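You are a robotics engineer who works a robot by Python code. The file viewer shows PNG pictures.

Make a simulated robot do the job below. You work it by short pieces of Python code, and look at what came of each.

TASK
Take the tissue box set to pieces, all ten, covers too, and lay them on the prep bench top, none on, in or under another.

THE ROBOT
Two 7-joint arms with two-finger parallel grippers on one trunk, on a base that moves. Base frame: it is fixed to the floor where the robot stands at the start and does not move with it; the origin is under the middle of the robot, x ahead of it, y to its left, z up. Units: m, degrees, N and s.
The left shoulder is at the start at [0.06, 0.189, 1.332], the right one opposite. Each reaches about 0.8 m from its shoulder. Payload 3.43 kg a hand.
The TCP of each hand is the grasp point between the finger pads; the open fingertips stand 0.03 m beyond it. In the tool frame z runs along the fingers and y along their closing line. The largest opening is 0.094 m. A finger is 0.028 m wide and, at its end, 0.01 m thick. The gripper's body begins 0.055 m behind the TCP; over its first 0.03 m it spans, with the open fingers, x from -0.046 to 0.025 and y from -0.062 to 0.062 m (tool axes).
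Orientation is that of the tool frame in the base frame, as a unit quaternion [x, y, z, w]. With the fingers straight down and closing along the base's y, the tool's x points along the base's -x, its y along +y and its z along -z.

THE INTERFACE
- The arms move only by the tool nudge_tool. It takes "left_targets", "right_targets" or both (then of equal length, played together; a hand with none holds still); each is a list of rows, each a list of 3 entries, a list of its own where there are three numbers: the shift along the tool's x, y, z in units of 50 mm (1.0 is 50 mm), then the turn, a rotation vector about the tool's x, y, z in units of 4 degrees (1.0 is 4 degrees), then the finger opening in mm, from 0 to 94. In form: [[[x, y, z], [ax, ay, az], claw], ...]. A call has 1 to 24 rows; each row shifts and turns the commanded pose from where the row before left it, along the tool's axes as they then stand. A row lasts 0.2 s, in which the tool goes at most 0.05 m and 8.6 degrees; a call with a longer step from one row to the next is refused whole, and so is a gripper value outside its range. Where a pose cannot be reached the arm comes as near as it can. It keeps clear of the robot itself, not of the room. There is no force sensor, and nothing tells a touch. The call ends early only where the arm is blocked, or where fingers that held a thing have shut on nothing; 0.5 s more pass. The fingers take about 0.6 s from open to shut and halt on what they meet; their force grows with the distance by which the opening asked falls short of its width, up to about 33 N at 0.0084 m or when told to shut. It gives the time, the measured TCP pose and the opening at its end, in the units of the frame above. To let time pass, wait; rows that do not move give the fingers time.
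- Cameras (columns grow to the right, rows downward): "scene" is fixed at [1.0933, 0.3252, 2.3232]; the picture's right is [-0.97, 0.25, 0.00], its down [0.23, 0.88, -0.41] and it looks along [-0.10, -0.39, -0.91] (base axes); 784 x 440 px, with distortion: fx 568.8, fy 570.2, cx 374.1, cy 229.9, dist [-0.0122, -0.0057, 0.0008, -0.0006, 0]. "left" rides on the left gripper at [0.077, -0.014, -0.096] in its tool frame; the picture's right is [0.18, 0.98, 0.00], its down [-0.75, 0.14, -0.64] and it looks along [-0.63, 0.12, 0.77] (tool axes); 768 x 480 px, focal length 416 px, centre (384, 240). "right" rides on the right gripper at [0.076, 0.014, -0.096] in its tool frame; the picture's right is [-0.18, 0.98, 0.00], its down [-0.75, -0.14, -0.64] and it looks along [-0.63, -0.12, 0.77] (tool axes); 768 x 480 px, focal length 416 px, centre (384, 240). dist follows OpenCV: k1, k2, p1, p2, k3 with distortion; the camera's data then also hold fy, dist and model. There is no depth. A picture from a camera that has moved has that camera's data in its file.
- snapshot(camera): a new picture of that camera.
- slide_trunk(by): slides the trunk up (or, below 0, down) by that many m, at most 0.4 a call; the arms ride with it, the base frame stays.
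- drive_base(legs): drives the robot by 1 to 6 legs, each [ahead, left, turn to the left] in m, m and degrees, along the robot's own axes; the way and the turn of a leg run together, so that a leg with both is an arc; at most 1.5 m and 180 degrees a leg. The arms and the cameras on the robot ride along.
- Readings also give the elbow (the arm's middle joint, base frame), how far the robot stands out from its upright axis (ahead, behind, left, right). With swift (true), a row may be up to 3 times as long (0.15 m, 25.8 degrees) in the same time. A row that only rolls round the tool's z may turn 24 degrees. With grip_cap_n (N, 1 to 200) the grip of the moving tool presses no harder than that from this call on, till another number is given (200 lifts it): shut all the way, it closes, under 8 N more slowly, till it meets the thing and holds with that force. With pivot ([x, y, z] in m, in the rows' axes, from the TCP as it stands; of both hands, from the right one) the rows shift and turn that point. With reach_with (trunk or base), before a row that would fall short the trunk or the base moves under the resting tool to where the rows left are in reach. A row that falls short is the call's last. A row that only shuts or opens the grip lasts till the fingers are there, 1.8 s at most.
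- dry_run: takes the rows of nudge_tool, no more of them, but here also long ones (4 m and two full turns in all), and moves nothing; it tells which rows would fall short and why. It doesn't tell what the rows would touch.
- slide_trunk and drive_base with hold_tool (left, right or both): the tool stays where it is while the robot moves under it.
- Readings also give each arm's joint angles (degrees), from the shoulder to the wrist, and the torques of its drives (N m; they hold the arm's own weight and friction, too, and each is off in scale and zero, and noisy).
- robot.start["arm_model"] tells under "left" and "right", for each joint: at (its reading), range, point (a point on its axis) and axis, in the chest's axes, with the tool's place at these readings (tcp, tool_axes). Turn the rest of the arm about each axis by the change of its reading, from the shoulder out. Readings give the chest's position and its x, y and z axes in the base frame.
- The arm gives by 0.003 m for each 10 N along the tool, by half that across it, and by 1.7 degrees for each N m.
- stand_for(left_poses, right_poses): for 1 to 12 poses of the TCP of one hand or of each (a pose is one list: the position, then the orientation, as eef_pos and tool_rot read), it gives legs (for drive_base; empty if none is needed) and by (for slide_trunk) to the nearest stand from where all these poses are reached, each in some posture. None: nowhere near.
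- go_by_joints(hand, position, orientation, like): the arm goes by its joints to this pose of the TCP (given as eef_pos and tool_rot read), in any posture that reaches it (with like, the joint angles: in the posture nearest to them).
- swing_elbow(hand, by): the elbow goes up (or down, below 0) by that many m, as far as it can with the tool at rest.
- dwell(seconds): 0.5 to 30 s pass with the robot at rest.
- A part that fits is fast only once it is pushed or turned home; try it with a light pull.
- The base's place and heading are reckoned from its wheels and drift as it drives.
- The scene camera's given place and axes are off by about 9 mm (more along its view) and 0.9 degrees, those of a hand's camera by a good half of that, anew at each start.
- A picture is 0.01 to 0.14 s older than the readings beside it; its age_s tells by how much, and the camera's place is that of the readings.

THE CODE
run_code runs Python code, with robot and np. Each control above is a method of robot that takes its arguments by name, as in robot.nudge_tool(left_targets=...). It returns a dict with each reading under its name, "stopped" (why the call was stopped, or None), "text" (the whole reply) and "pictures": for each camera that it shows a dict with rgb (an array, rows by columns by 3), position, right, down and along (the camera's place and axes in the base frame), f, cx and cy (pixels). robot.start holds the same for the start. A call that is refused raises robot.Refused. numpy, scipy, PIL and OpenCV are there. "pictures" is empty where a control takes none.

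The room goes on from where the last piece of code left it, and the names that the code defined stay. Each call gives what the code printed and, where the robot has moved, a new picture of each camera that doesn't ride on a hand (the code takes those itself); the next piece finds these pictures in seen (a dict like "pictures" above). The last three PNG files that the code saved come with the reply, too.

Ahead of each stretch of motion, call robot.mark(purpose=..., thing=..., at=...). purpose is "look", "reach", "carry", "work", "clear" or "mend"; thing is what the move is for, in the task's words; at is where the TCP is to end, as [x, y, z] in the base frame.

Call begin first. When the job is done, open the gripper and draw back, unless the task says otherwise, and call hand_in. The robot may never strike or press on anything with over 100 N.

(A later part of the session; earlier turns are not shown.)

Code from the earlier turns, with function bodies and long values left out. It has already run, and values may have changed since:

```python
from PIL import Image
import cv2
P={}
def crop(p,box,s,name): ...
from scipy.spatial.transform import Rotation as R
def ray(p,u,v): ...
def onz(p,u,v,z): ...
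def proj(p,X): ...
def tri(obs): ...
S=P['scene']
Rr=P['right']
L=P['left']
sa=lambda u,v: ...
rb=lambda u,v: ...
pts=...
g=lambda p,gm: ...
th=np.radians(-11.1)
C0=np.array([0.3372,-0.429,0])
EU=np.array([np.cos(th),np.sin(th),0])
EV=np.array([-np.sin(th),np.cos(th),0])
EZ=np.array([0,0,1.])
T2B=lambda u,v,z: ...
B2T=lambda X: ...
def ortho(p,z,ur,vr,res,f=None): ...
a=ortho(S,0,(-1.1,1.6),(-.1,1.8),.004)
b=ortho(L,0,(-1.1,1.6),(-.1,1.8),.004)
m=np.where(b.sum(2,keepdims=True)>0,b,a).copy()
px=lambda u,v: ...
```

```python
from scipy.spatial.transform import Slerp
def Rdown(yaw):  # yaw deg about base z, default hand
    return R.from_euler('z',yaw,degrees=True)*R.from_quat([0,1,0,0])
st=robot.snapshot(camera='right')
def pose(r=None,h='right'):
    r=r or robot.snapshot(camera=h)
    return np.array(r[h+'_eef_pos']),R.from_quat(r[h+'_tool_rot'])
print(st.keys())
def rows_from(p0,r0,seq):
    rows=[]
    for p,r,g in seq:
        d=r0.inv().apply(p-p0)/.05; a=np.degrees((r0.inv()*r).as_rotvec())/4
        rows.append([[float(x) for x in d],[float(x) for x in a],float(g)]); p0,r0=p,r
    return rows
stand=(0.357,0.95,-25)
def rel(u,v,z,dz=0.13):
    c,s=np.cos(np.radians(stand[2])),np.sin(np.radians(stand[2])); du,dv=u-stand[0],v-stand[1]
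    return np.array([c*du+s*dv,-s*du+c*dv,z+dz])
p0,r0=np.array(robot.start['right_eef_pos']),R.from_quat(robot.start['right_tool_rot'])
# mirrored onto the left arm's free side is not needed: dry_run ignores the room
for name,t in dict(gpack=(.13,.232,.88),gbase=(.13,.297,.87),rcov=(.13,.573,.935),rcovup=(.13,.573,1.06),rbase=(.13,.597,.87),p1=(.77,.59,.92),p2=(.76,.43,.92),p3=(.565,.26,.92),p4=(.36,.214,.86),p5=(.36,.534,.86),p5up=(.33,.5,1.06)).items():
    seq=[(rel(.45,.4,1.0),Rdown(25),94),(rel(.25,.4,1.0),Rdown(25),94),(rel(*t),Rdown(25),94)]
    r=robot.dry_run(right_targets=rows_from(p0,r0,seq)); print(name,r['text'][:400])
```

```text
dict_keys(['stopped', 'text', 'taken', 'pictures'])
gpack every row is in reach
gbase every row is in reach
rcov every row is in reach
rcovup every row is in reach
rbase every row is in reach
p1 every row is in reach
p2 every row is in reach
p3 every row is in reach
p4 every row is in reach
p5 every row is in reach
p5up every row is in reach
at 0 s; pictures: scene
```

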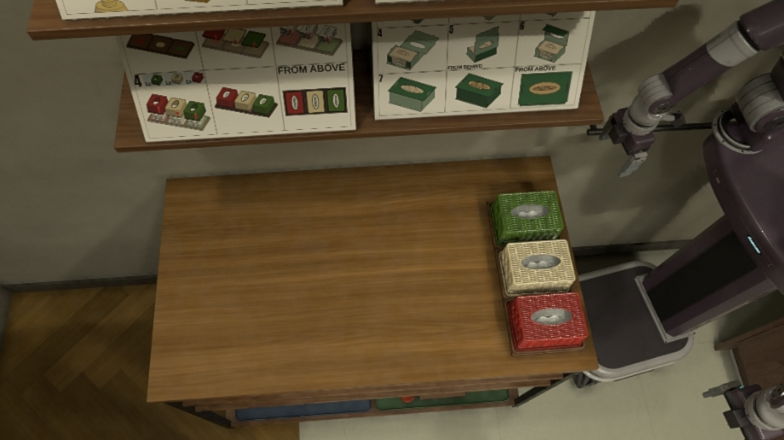

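```python
ST={'last':robot.start,'g':94.}
def cur(): 
    r=ST['last']; return np.array(r['right_eef_pos']),R.from_quat(r['right_tool_rot'])
def smooth(pts,rad):
    out=[pts[0]]
    for i in range(1,len(pts)-1):
        a,b,c=pts[i-1],pts[i],pts[i+1]; la,lc=np.linalg.norm(a-b),np.linalg.norm(c-b)
        r=rad[i-1] if hasattr(rad,'__len__') else rad
        A=b+(a-b)/la*min(r,la*(.9 if i==1 else .5)); C=b+(c-b)/lc*min(r,lc*(.9 if i==len(pts)-2 else .5))
        out+=[(1-t)**2*A+2*t*(1-t)*b+t*t*C for t in np.linspace(0,1,15)]
    out.append(pts[-1]); return np.array(out)
def plan(wps,rot=None,g=None,vmax=.045,v0=.012,v1=.008,acc=.012,rad=.05,gspan=(0,1),rspan=(0,1),start=None):
    p0,r0=start or cur(); rot=rot if rot is not None else r0; g0=ST['g']; g=g0 if g is None else g
    Q=smooth([p0]+[np.array(w,float) for w in wps],rad); s=np.r_[0,np.cumsum(np.linalg.norm(np.diff(Q,axis=0),axis=1))]; Ln=s[-1]
    ss=np.linspace(0,Ln,400); v=np.minimum(vmax,np.minimum(np.sqrt(v0**2+2*acc*ss),np.sqrt(v1**2+2*acc*(Ln-ss))))
    t=np.r_[0,np.cumsum(np.diff(ss)/((v[1:]+v[:-1])/2))]; n=max(1,int(np.ceil(t[-1])))
    sl=Slerp([0,1],R.concatenate([r0,rot])); ang=np.degrees((r0.inv()*rot).magnitude())
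    while True:
        sk=np.interp(np.linspace(0,t[-1],n+1),t,ss); fr=np.clip((sk/Ln-rspan[0])/(rspan[1]-rspan[0]),0,1)
        if np.diff(fr).max()*ang<8: break
        n+=1
    fg=np.clip((sk/Ln-gspan[0])/(gspan[1]-gspan[0]),0,1)
    return [(np.array([np.interp(x,s,Q[:,i]) for i in range(3)]),sl(f),g0+(g-g0)*h) for x,f,h in list(zip(sk,fr,fg))[1:]]
def show(r):
    ST['last']=r; p,q=cur()
    print('stopped:',r['stopped'],'t',r['time'],'tcp',p,'tab',B2T(p),'rot',(q*R.from_quat([0,1,0,0]).inv()).as_euler('xyz',degrees=True).round(2),'gap',r['right_finger_gap'],'\n  joints',r['right_joint angles'],'tq',r['right_joint torques'],'chest',r['chest position'])
def run(seq,**kw):
    p0,r0=cur(); rows=rows_from(p0,r0,seq)
    for i in range(0,len(rows),24):
        r=robot.nudge_tool(right_targets=rows[i:i+24],**kw); ST['g']=rows[i:i+24][-1][2]; show(r)
        if r['stopped']: print(r['text']); break
    return r
def grip(g,n=1,**kw):
    r=robot.nudge_tool(right_targets=[[[0,0,0],[0,0,0],g]]*n,**kw); ST['g']=g; show(r); return r
H={}
def snap(name):
    p=robot.snapshot(camera='right')['pictures']['right']; p['tcp'],p['rot']=cur(); p['gap']=ST['last']['right_finger_gap']; H[name]=p
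    Image.fromarray(p['rgb']).resize((1536,960),Image.BICUBIC).save(name+'.png'); return p
Rr['tcp'],Rr['rot']=cur(); Rr['gap']=.094; H['h0']=Rr
robot.mark(purpose='reach',thing='green cover',at=list(T2B(.13,.273,.935)))
r=run(plan([T2B(.13,.273,1.07),T2B(.13,.273,1.0)],Rdown(-11.1),50,rad=.06,gspan=(0,.8),rspan=(0,.8)))
print(r['text'])
snap('h1');
```

```text
stopped: stopped in row 5 (right hand): the arm was blocked; the commanded pose is now the measured one t 1.4 tcp [ 0.4113 -0.2127  1.1524] tab [0.0311 0.2265 1.1524] rot [-0.37  0.79 -3.9 ] gap 0.0608 
  joints [3.9, 20.1, 22.8, 106.8, -0.5, 30.8, 0.5] tq [-0.86, -12.22, -7.54, -6.21, 0.01, 0.08, 0.13] chest [0.0001, 0.0011, 1.3325]
time: 1.4
left_eef_pos: [0.358, 0.3858, 1.1424]
left_tool_rot: [0.0, 1.0, -0.001, -0.001]
left_finger_gap: 0.094
left_joint angles: [33.2, 21.0, 24.6, 105.0, 0.0, 29.4, -33.2]
left_joint torques: [-1.38, -10.39, -6.37, -2.43, -0.31, -0.07, -0.04]
left_elbow: [0.2218, 0.2988, 1.5651]
right_eef_pos: [0.4113, -0.2127, 1.1524]
right_tool_rot: [0.034, 0.999, -0.003, -0.007]
right_finger_gap: 0.0608
right_joint angles: [3.9, 20.1, 22.8, 106.8, -0.5, 30.8, 0.5]
right_joint torques: [-0.86, -12.22, -7.54, -6.21, 0.01, 0.08, 0.13]
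right_elbow: [0.2486, -0.2028, 1.5738]
right joints allow a turn about the tool's z of: [170.0, -170.0]
trunk travel left (down, up): [-0.905, 0.085]
robot x, y, heading: [-0.0017, 0.0022, 0.0]
stands out: [0.459, 0.23, 0.447, 0.262]
chest position: [0.0001, 0.0011, 1.3325]
chest axes: [[1.0, 0.0, 0.0], [0.0, 1.0, -0.0006], [0.0, 0.0006, 1.0]]
stopped in row 5 (right hand): the arm was blocked; the commanded pose is now the measured one
time: 1.4
left_eef_pos: [0.358, 0.3858, 1.1424]
left_tool_rot: [0.0, 1.0, -0.001, -0.001]
left_finger_gap: 0.094
left_joint angles: [33.2, 21.0, 24.6, 105.0, 0.0, 29.4, -33.2]
left_joint torques: [-1.38, -10.39, -6.37, -2.43, -0.31, -0.07, -0.04]
left_elbow: [0.2218, 0.2988, 1.5651]
right_eef_pos: [0.4113, -0.2127, 1.1524]
right_tool_rot: [0.034, 0.999, -0.003, -0.007]
right_finger_gap: 0.0608
right_joint angles: [3.9, 20.1, 22.8, 106.8, -0.5, 30.8, 0.5]
right_joint torques: [-0.86, -12.22, -7.54, -6.21, 0.01, 0.08, 0.13]
right_elbow: [0.2486, -0.2028, 1.5738]
right joints allow a turn about the tool's z of: [170.0, -170.0]
trunk travel left (down, up): [-0.905, 0.085]
robot x, y, heading: [-0.0017, 0.0022, 0.0]
stands out: [0.459, 0.23, 0.447, 0.262]
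chest position: [0.0001, 0.0011, 1.3325]
chest axes: [[1.0, 0.0, 0.0], [0.0, 1.0, -0.0006], [0.0, 0.0006, 1.0]]
stopped in row 5 (right hand): the arm was blocked; the commanded pose is now the measured one
at 1 s; pictures: scene, h1.png
```

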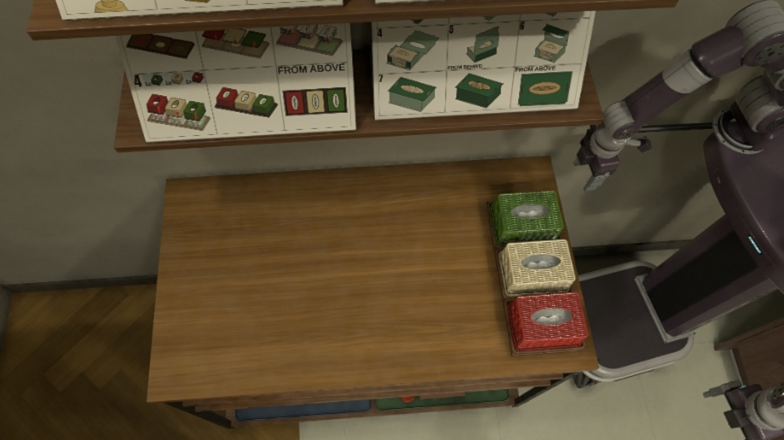

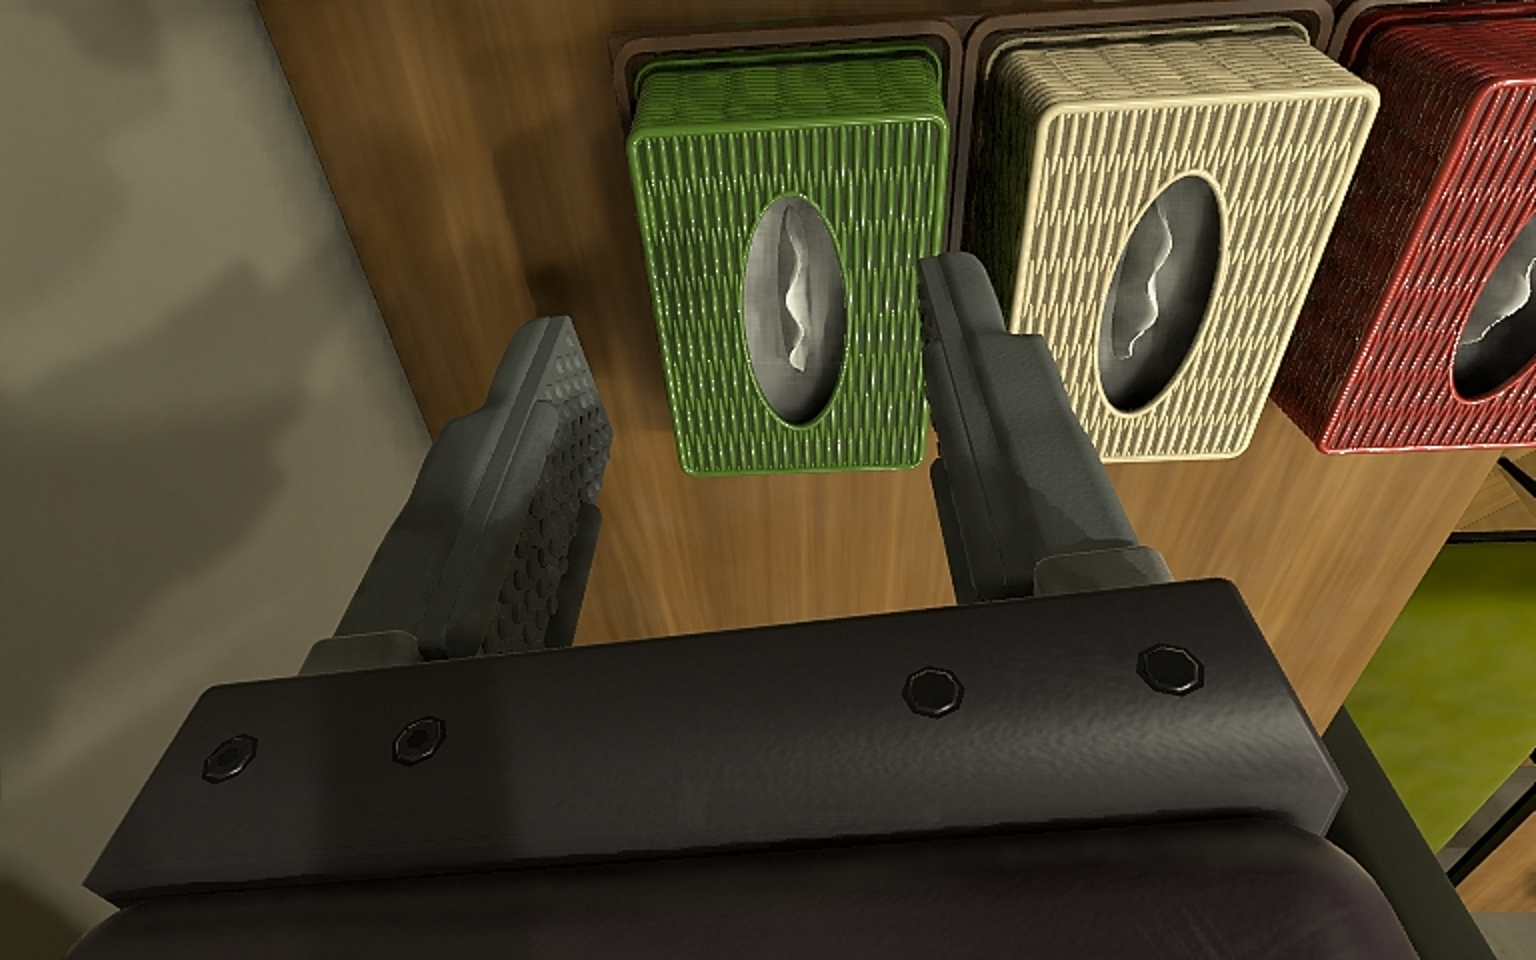

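```python
S1=robot.snapshot(camera='scene')['pictures']['scene']
crop(g(S1,.7),(530,50,690,210),6,'a.png')
d=np.abs(S1['rgb'].astype(int)-S['rgb'].astype(int)).sum(2); Image.fromarray(np.clip(d*3,0,255).astype(np.uint8)).resize((1568,880)).save('b.png')
crop(g(S,.6),(540,0,720,180),6,'c.png')
sq=plan([T2B(.13,.273,1.07),T2B(.13,.273,1.0)],Rdown(-11.1),50,rad=.06,gspan=(0,.8),rspan=(0,.8),start=(Rr['tcp'],Rr['rot']))
print([B2T(s[0]) for s in sq])
p,q=cur()
for z in (0.03,0,-.055,-.085,-.135,-.205): print(z,proj(S,p+q.apply([0,0,z])))
```

```text
[array([-0.0184,  0.2084,  1.1921]), array([0.0017, 0.2172, 1.1755]), array([0.0297, 0.2294, 1.1525]), array([0.0609, 0.2429, 1.1268]), array([0.092 , 0.2565, 1.101 ]), array([0.1167, 0.2672, 1.0687]), array([0.1276, 0.272 , 1.0365]), array([0.1299, 0.273 , 1.013 ]), array([0.13 , 0.273, 1.   ])]
0.03 [[589.584  170.2859]]
0 [[593.7823 164.0511]]
-0.055 [[601.9327 151.9427]]
-0.085 [[606.6457 144.9383]]
-0.135 [[614.961  132.5751]]
-0.205 [[627.6793 113.6526]]
at 1 s; pictures: a.png, b.png, c.png
```

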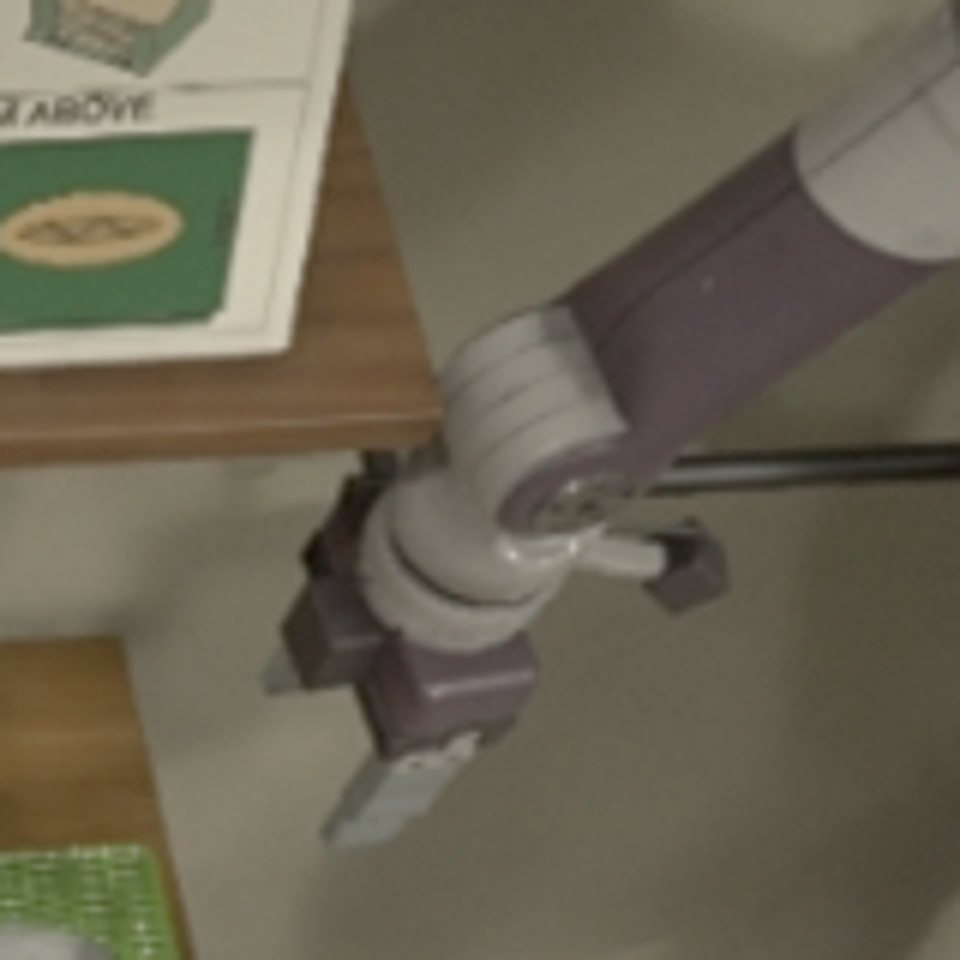

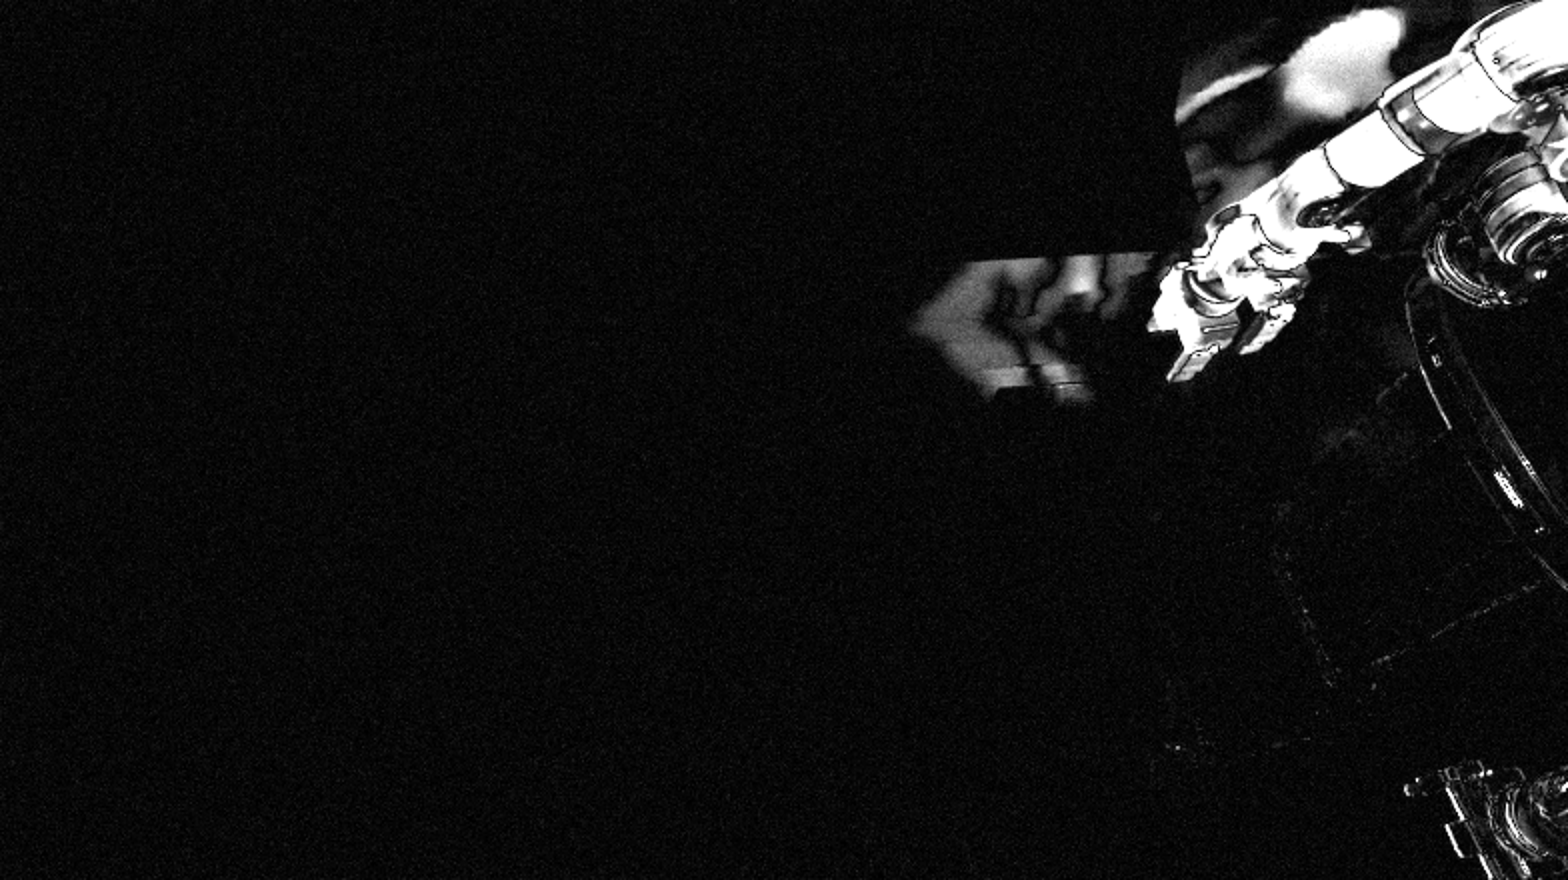

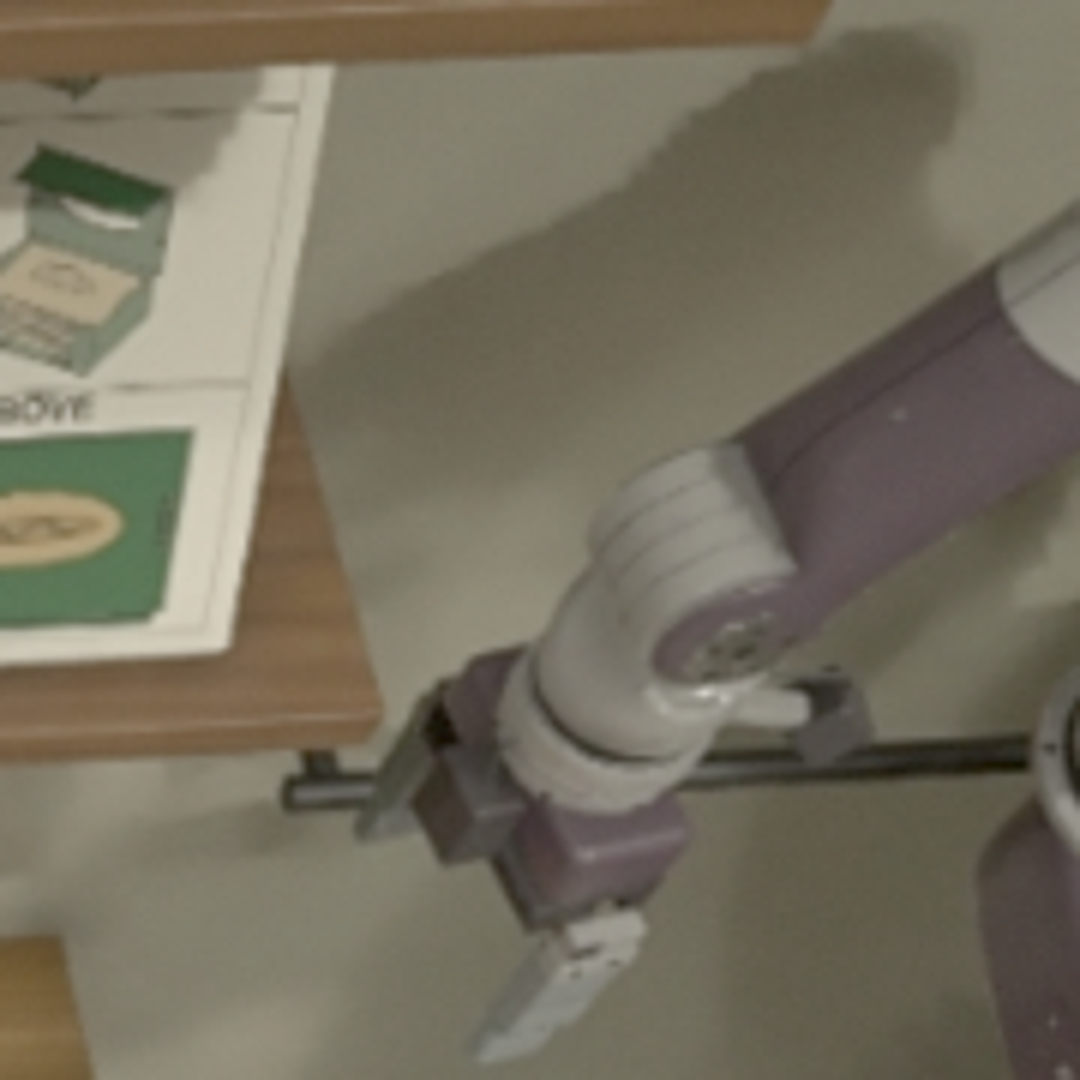

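```python
for z in (1.3,1.33,1.36): print(z,B2T(onz(S,588,62,z)),B2T(onz(S,603,119,z)))
robot.mark(purpose='mend',thing='cream cover',at=list(T2B(.13,.423,1.0)))
r=run(plan([T2B(.015,.32,1.135),T2B(.13,.423,1.06),T2B(.13,.423,1.0)],Rdown(-11.1),52,rad=.05,gspan=(0,.8),rspan=(0.2,.8),vmax=.035))
snap('h2');
```

```text
1.3 [0.0561 0.0442 1.3   ] [0.0575 0.1998 1.3   ]
1.33 [0.0719 0.0688 1.33  ] [0.0733 0.2199 1.33  ]
1.36 [0.0878 0.0935 1.36  ] [0.0891 0.24   1.36  ]
stopped: None t 4.6 tcp [ 0.5474 -0.0406  1.0023] tab [0.1315 0.4216 1.0023] rot [  0.15  -0.33 -11.14] gap 0.0499 
  joints [-16.9, 65.1, 13.9, 61.5, 0.1, 39.1, 27.9] tq [0.36, -19.51, -7.53, -4.31, 0.03, 0.07, 0.07] chest [0.0026, 0.0014, 1.3314]
at 5 s; pictures: scene, h2.png
```

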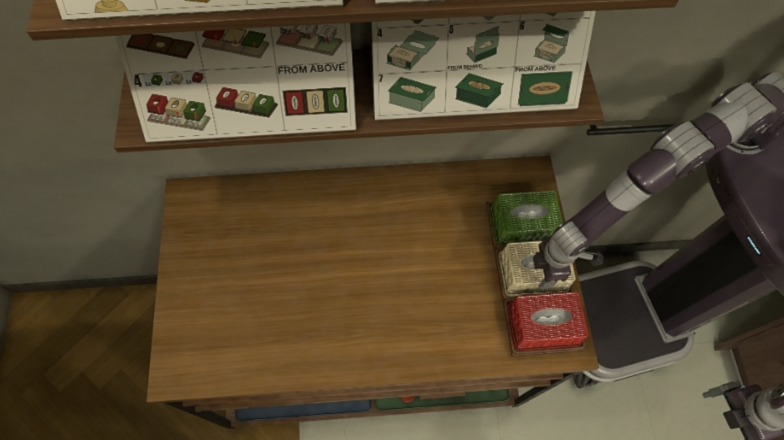

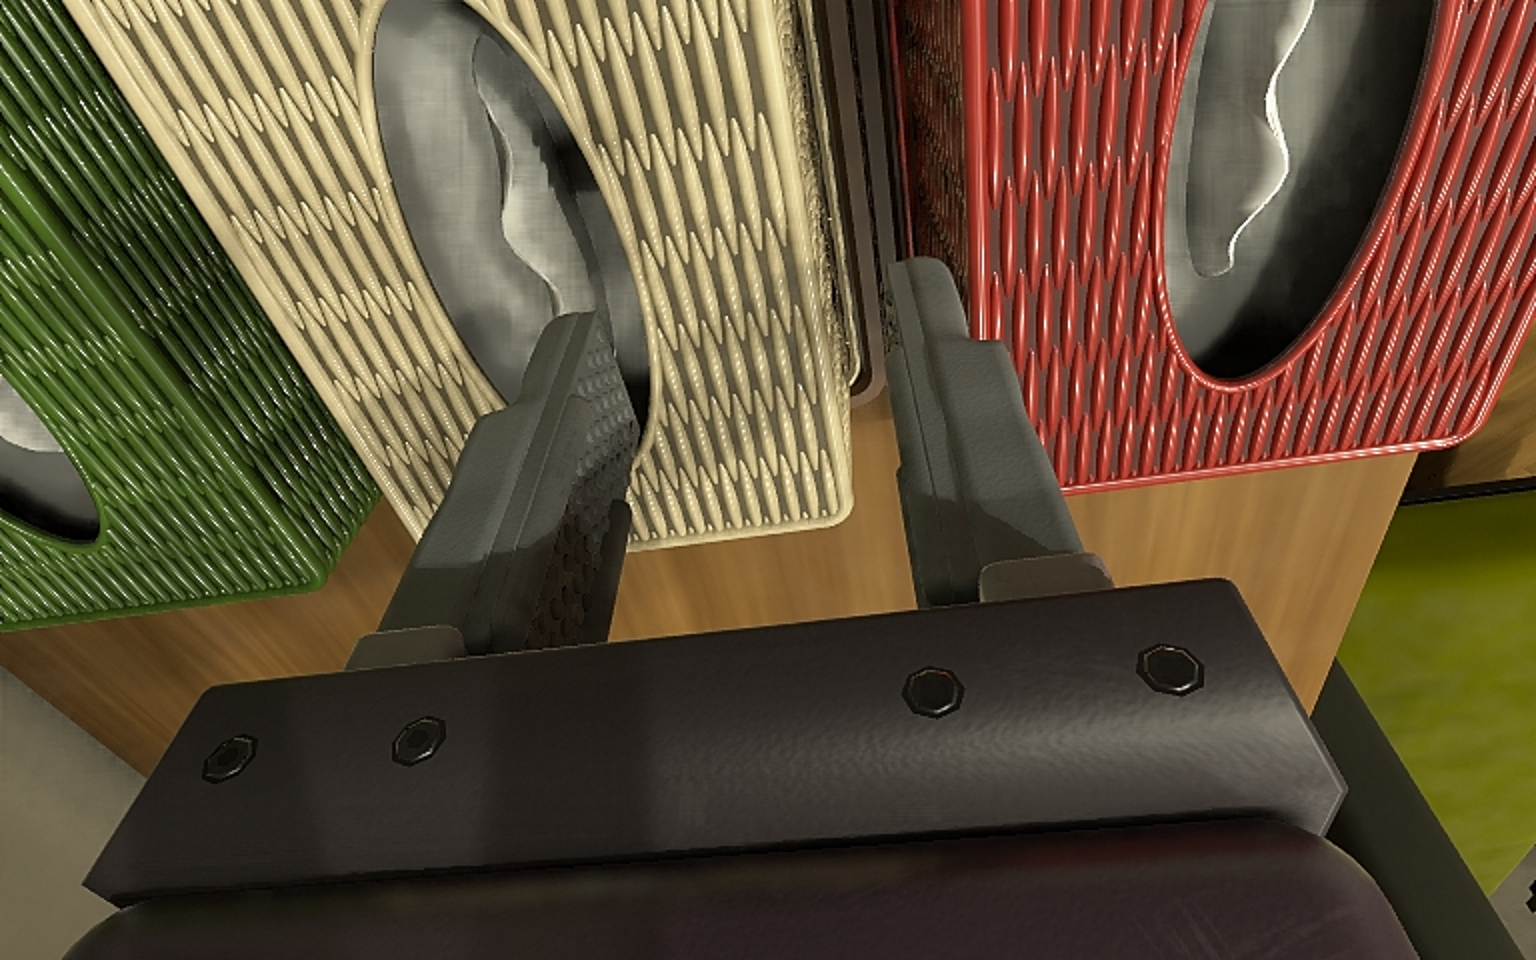

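```python
from scipy.optimize import least_squares
for k in H:
    p=H[k]; q=p['rot'].inv(); print(k,q.apply(p['position']-p['tcp']),q.apply(p['along']),q.apply(p['right']))
def grid(img,ur,vr,res,step=.01):
    img=img.copy()
    for u in np.arange(np.ceil(ur[0]/step)*step,ur[1],step):
        x=int(round((u-ur[0])/res)); big=abs(u/.05-round(u/.05))<1e-6
        cv2.line(img,(x,0),(x,14 if big else 6),(0,255,255),1)
        if big: cv2.putText(img,f'{u:.2f}',(x+2,26),0,.45,(0,255,255),1)
    for v in np.arange(np.ceil(vr[0]/step)*step,vr[1],step):
        y=int(round((vr[1]-v)/res)); big=abs(v/.05-round(v/.05))<1e-6
        cv2.line(img,(0,y),(14 if big else 6,y),(0,255,255),1)
        if big: cv2.putText(img,f'{v:.2f}',(16,y+4),0,.45,(0,255,255),1)
    return img
ur,vr=(0.02,.24),(.15,.61)
Image.fromarray(np.hstack([grid(ortho(H[k],.93,ur,vr,.0005),ur,vr,.0005) for k in ['h0','h1','h2']])).save('a.png')
```

```text
h0 [ 0.0757  0.0136 -0.095 ] [-0.633  -0.1196  0.7649] [-0.1836  0.983   0.0018]
h1 [ 0.0762  0.0132 -0.0971] [-0.6331 -0.1163  0.7653] [-0.1855  0.9826 -0.0042]
h2 [ 0.0767  0.0148 -0.0963] [-0.6318 -0.1152  0.7665] [-0.1809  0.9835 -0.0012]
at 5 s; pictures: a.png
```

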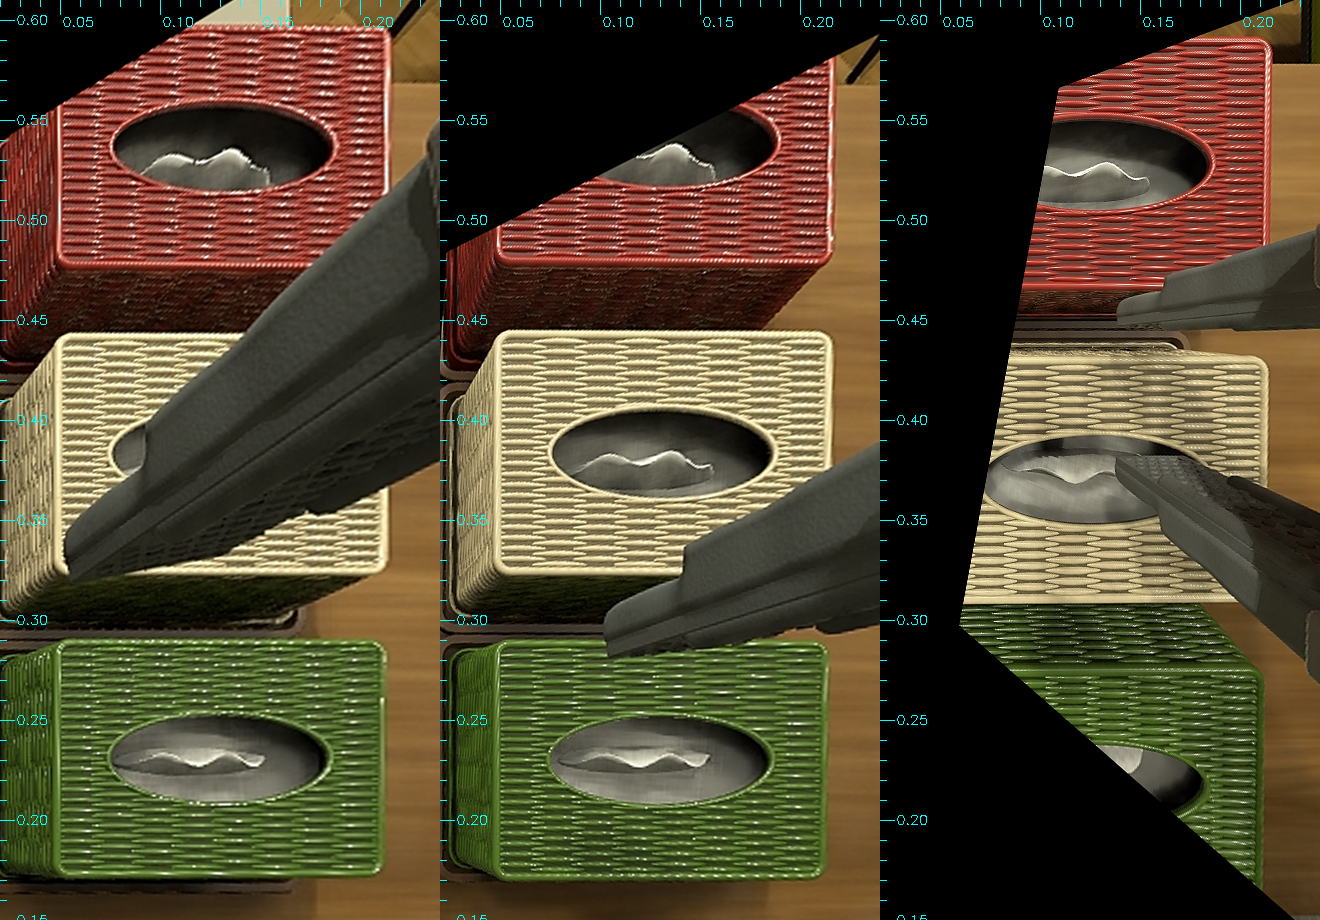

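```python
def corr(p,c):
    q=dict(p); M=np.stack([p['right'],p['down'],p['along']],1)
    M2=M@R.from_rotvec(c[3:6]).as_matrix(); q['position']=p['position']+M@c[:3]; q['right'],q['down'],q['along']=M2.T; return q
def opx(k,x,y): return proj(H[k],T2B(.02+x*.0005,.61-y*.0005,.93))[0]
obs={ # name:{img:(x,y)}
'r_of':dict(h0=(333,147),h1=(337,143),h2=(331,164)),
'g_of':dict(h0=(327,760),h1=(330,760),h2=(323,784)),
'g_on':dict(h0=(110,760),h1=(111,760)),
'c_on':dict(h0=(112,454),h1=(113,452),h2=(106,479)),
'c_fl':dict(h1=(393,331),h2=(389,355)),
'g_fl':dict(h0=(387,641),h1=(389,641),h2=(384,668)),
'g_fr':dict(h0=(384,878),h1=(387,881)),
'r_fr':dict(h1=(394,265),h2=(390,290)),
'r_fl':dict(h0=(393,24),h2=(392,37)),
'c_nl':dict(h0=(54,333),h1=(55,330)),
'c_nr':dict(h0=(52,578),h1=(53,577)),
'r_nr':dict(h0=(56,267),h1=(56,264)),
}
names=list(obs)
fing=[('h2',(297.25,155.25),(443.75,131.25)),('h1',(284.75,157.75),(459.25,128.75)),('h0',(243,165),(513,121))]
def res(x):
    c=x[:6]; z=x[6]; fx=x[7]; pn={k:x[8+6*i:14+6*i] for i,k in enumerate(['h0','h1','h2'])}; uv=x[26:].reshape(-1,2); out=[]
    out+=list(c[:3]/[.003,.003,.005])+list(c[3:]/np.radians(.4))+[(fx-.014)/.003]
    for k in pn: out+=list(pn[k][:3]/.0007)+list(pn[k][3:]/np.radians(.1))
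    cams={k:corr(H[k],c+pn[k]) for k in pn}
    for n,w in zip(names,uv):
        for k,o in obs[n].items(): out+=list((proj(cams[k],T2B(*w,z))[0]-opx(k,*o))/1.2)
    for k,a,b in fing:
        p=H[k]
        for s,o in ((-1,a),(1,b)): out+=list((proj(corr(p,c),p['tcp']+p['rot'].apply([fx,s*p['gap']/2,.03]))[0]-o)/3)
    return np.array(out)
x0=np.r_[np.zeros(6),.93,.014,np.zeros(18),np.array([[.02+list(obs[n].values())[0][0]*.0005,.61-list(obs[n].values())[0][1]*.0005] for n in names]).ravel()]
so=least_squares(res,x0,x_scale=.01); x=so.x; CC=x[:6]
sd=np.sqrt(np.diag(np.linalg.inv(so.jac.T@so.jac)))
print(x[:3],np.degrees(x[3:6]),x[6:8],sd[:8],so.cost,len(so.fun)); print(x[8:26].reshape(3,6)); print(dict(zip(names,x[26:].reshape(-1,2).round(4).tolist()))); print(so.fun[-12:])
ZT=x[6]
Image.fromarray(np.hstack([grid(ortho(corr(H[k],CC),ZT,ur,vr,.0005),ur,vr,.0005) for k in ['h0','h1','h2']])).save('a.png')
```

```text
[ 0.0037 -0.0001 -0.0041] [-0.1151 -0.5225 -0.3628] [0.9434 0.0142] [0.0008 0.0018 0.0021 0.0042 0.0031 0.0042 0.0019 0.0023] 8.849709582164383 93
[[ 0.0001  0.0003  0.0001 -0.0007  0.0003  0.0004]
 [-0.0005 -0.0005  0.0002  0.001  -0.0009 -0.0008]
 [ 0.0003  0.0002 -0.0003 -0.0005 -0.0001  0.    ]]
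{'r_of': [0.1752, 0.5245], 'g_of': [0.1741, 0.2296], 'g_on': [0.0687, 0.2293], 'c_on': [0.0697, 0.377], 'c_fl': [0.2031, 0.4351], 'g_fl': [0.2023, 0.2864], 'g_fr': [0.2027, 0.171], 'r_fr': [0.2032, 0.4659], 'r_fl': [0.2031, 0.5833], 'c_nl': [0.041, 0.4355], 'c_nr': [0.0403, 0.3175], 'r_nr': [0.0415, 0.467]}
[ 0.1862  0.744  -1.0396  0.9037  0.7557 -0.4506  0.6122 -0.7348 -0.555
  0.0343  0.4958 -0.4304]
at 5 s; pictures: a.png
```

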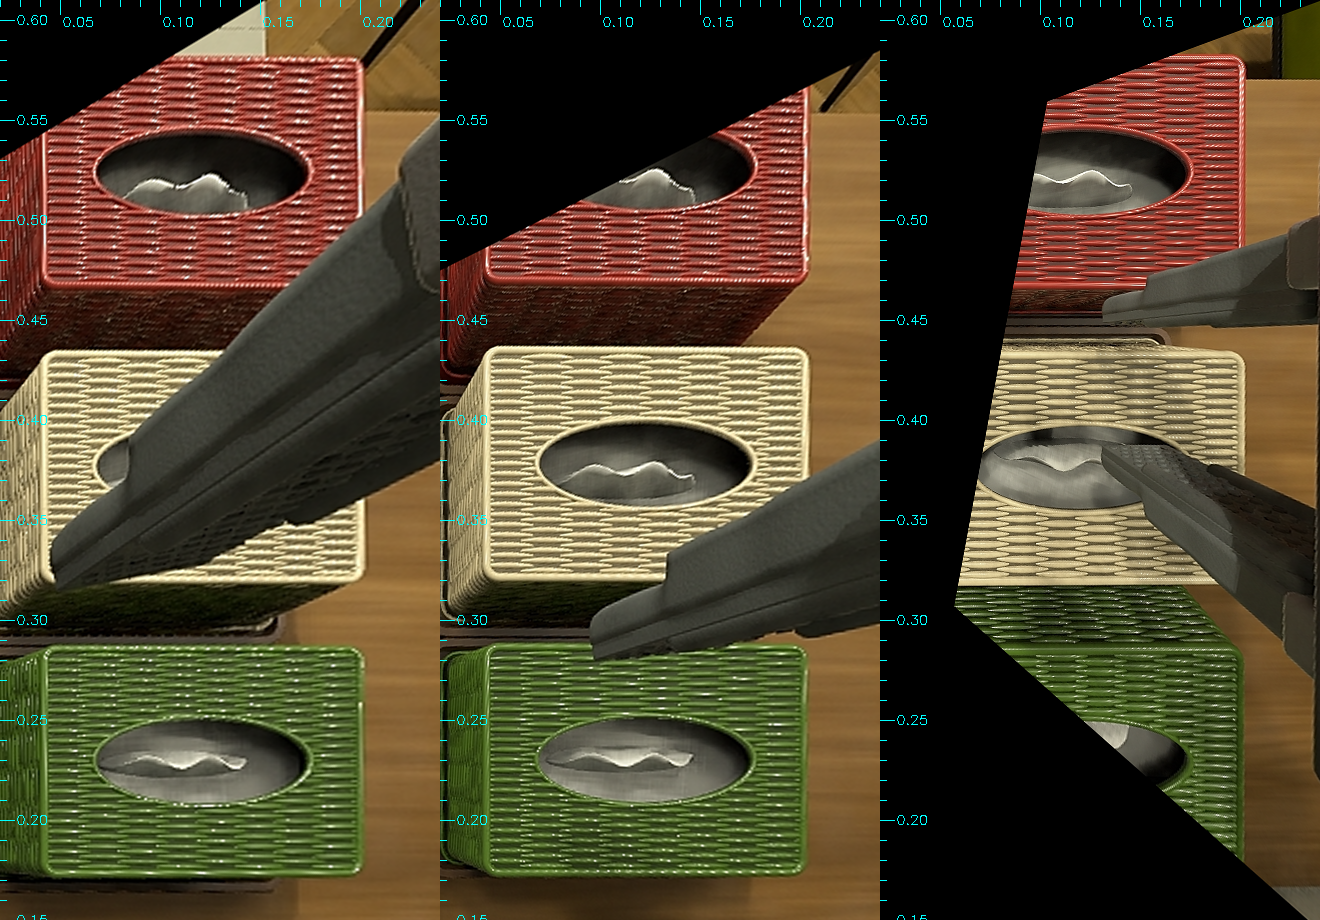

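```python
tg=T2B(.122,.416,.958)
robot.mark(purpose='reach',thing='cream cover',at=list(tg))
r=run(plan([T2B(.122,.416,.985),tg],Rdown(-11.1),52,rad=.012,vmax=.018,v1=.006))
if not r['stopped']: grip(0)
snap('h3');
```

```text
stopped: None t 5.9 tcp [ 0.5378 -0.0446  0.9579] tab [0.1228 0.4158 0.9579] rot [ -0.1   -0.13 -11.02] gap 0.0499 
  joints [-16.8, 70.4, 15.0, 58.9, 0.0, 35.5, 27.8] tq [-0.02, -19.26, -7.12, -3.64, 0.04, -0.02, 0.1] chest [0.0027, 0.0014, 1.3315]
stopped: None t 6.8 tcp [ 0.5375 -0.0441  0.9578] tab [0.1225 0.4163 0.9578] rot [  0.     0.   -11.02] gap 0.0374 
  joints [-16.8, 70.4, 15.0, 58.9, 0.2, 35.5, 27.7] tq [0.3, -19.21, -7.38, -3.75, 0.09, 0.07, 0.1] chest [0.0026, 0.0013, 1.3314]
at 7 s; pictures: scene, h3.png
```

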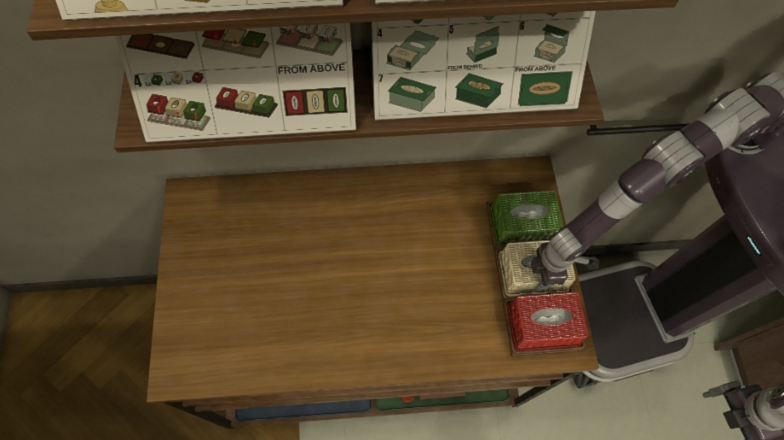

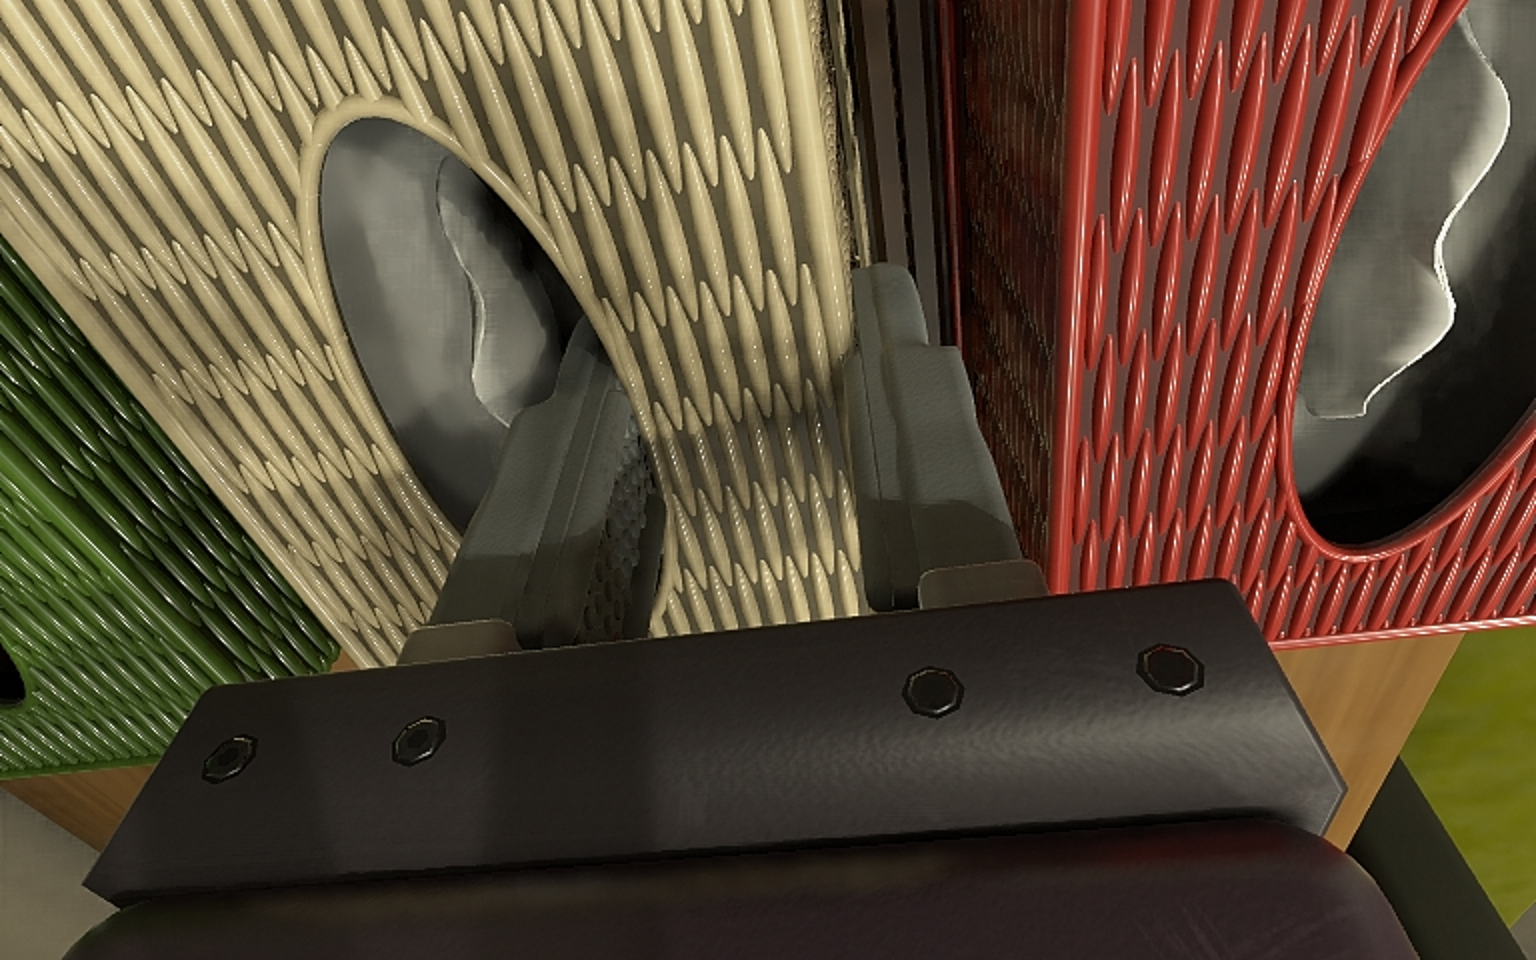

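```python
robot.mark(purpose='carry',thing='cream cover',at=list(T2B(.78,.585,.95)))
r=run(plan([T2B(.1225,.416,.998)],Rdown(-11.1),vmax=.018,v0=.006,v1=.012))
snap('h4');
L1=robot.snapshot(camera='left')['pictures']['left']; 
S1=robot.snapshot(camera='scene')['pictures']['scene']; crop(S1,(470,160,630,390),4,'a.png')
```

```text
stopped: None t 7.8 tcp [ 0.5371 -0.0457  0.9991] tab [0.1224 0.4146 0.9991] rot [  0.     0.   -11.02] gap 0.0373 
  joints [-16.7, 63.3, 15.6, 63.8, 0.2, 37.1, 27.6] tq [0.67, -19.66, -8.15, -4.79, 0.08, 0.13, 0.04] chest [0.0025, 0.0013, 1.3314]
at 8 s; pictures: scene, h4.png, a.png
```

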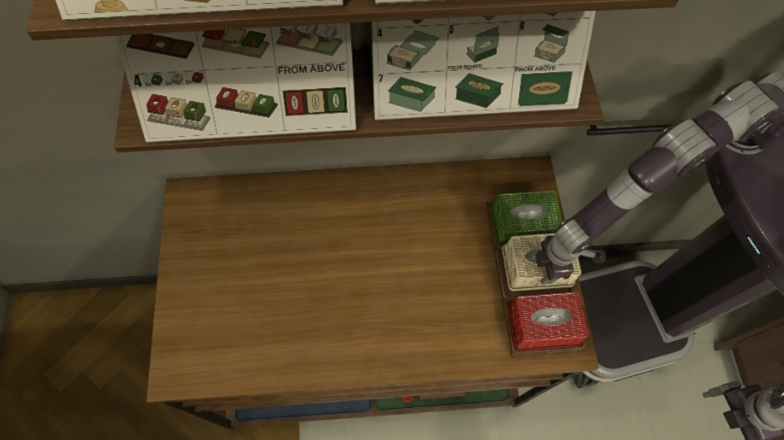

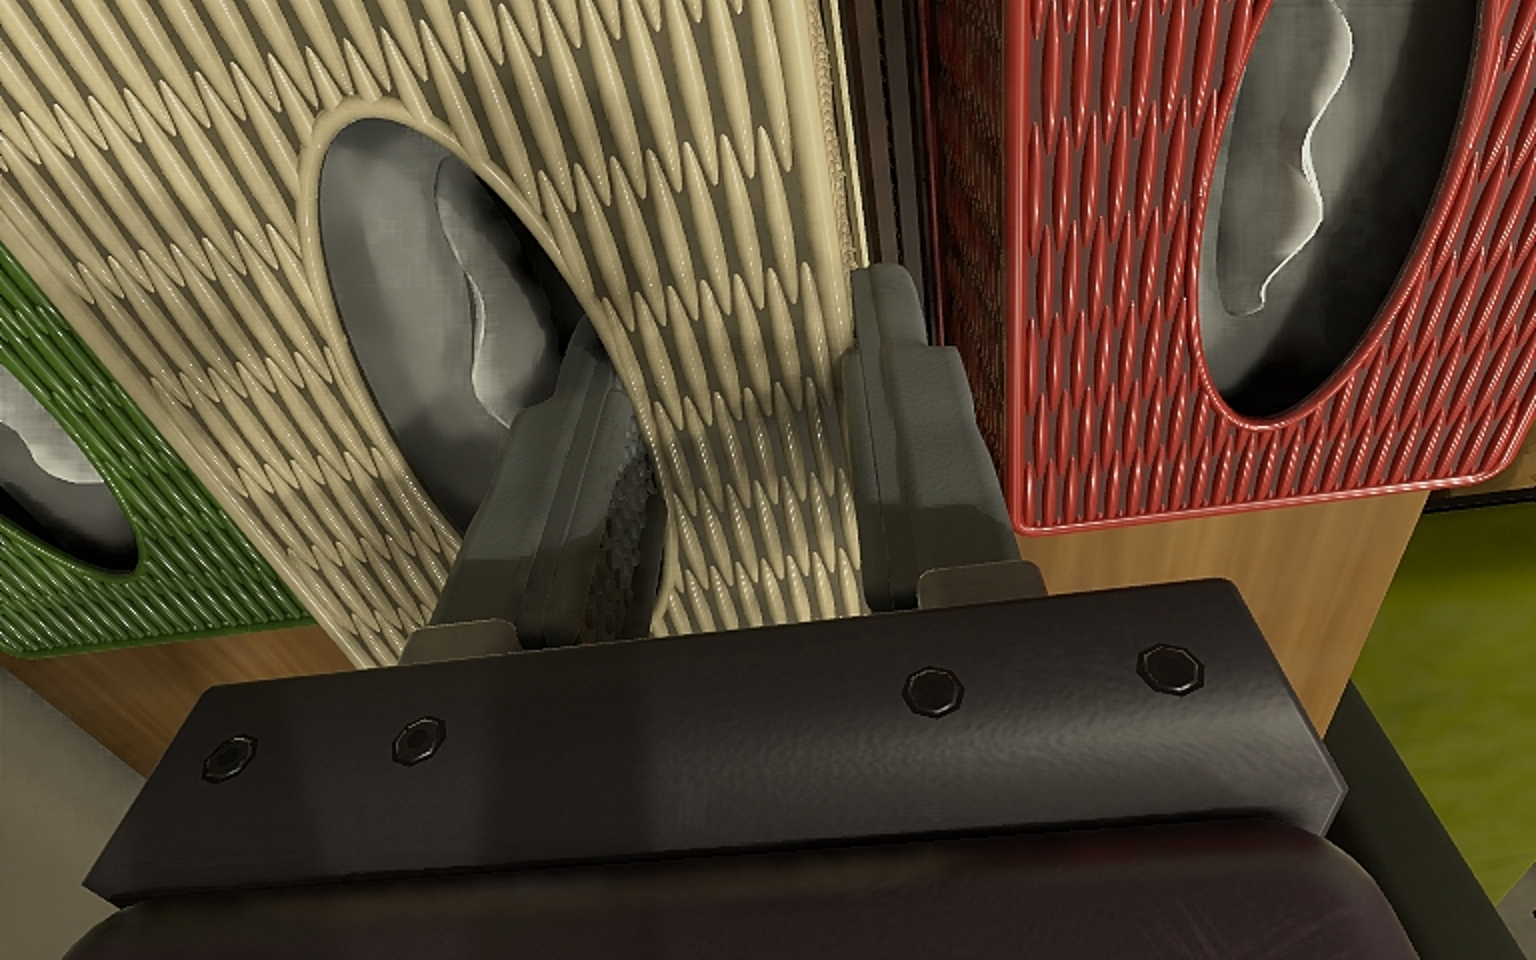

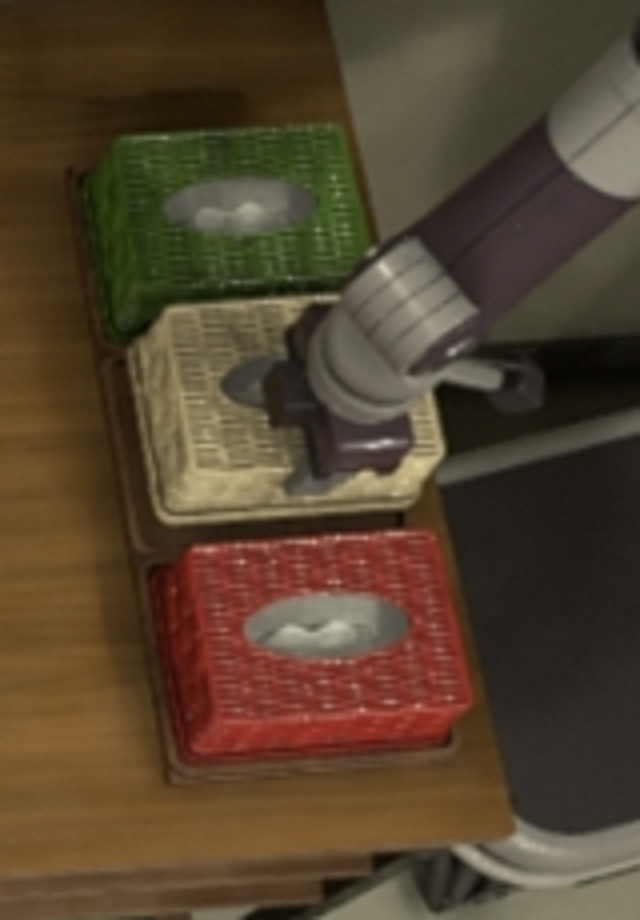

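```python
robot.mark(purpose='carry',thing='cream tissue box',at=list(T2B(.37,.53,.95)))
r=run(plan([T2B(.1225,.416,1.095)],Rdown(-11.1),vmax=.03,v0=.012,v1=.008))
snap('h5');
L1=robot.snapshot(camera='left')['pictures']['left']; 
S1=robot.snapshot(camera='scene')['pictures']['scene']; crop(S1,(470,160,650,390),5,'a.png')
k='h1';p=H[k]
print(2*proj(corr(p,CC),[p['tcp']+p['rot'].apply([x,-p['gap']/2,.03]) for x in (.014,0,-.014)]))
crop(g(H['h1'],.6),(200,140,330,330),6,'b.png')
```

```text
stopped: None t 9.3 tcp [ 0.5376 -0.0442  1.0936] tab [0.1226 0.4162 1.0936] rot [  0.     0.   -11.02] gap 0.0373 
  joints [-16.9, 50.9, 14.1, 70.2, 0.2, 44.6, 27.7] tq [0.56, -19.71, -8.34, -4.59, 0.05, 0.13, 0.03] chest [0.0026, 0.0014, 1.3314]
[[574.458  313.9112]
 [599.5289 379.8241]
 [621.8881 438.6079]]
at 9 s; pictures: scene, h5.png, a.png, b.png
```

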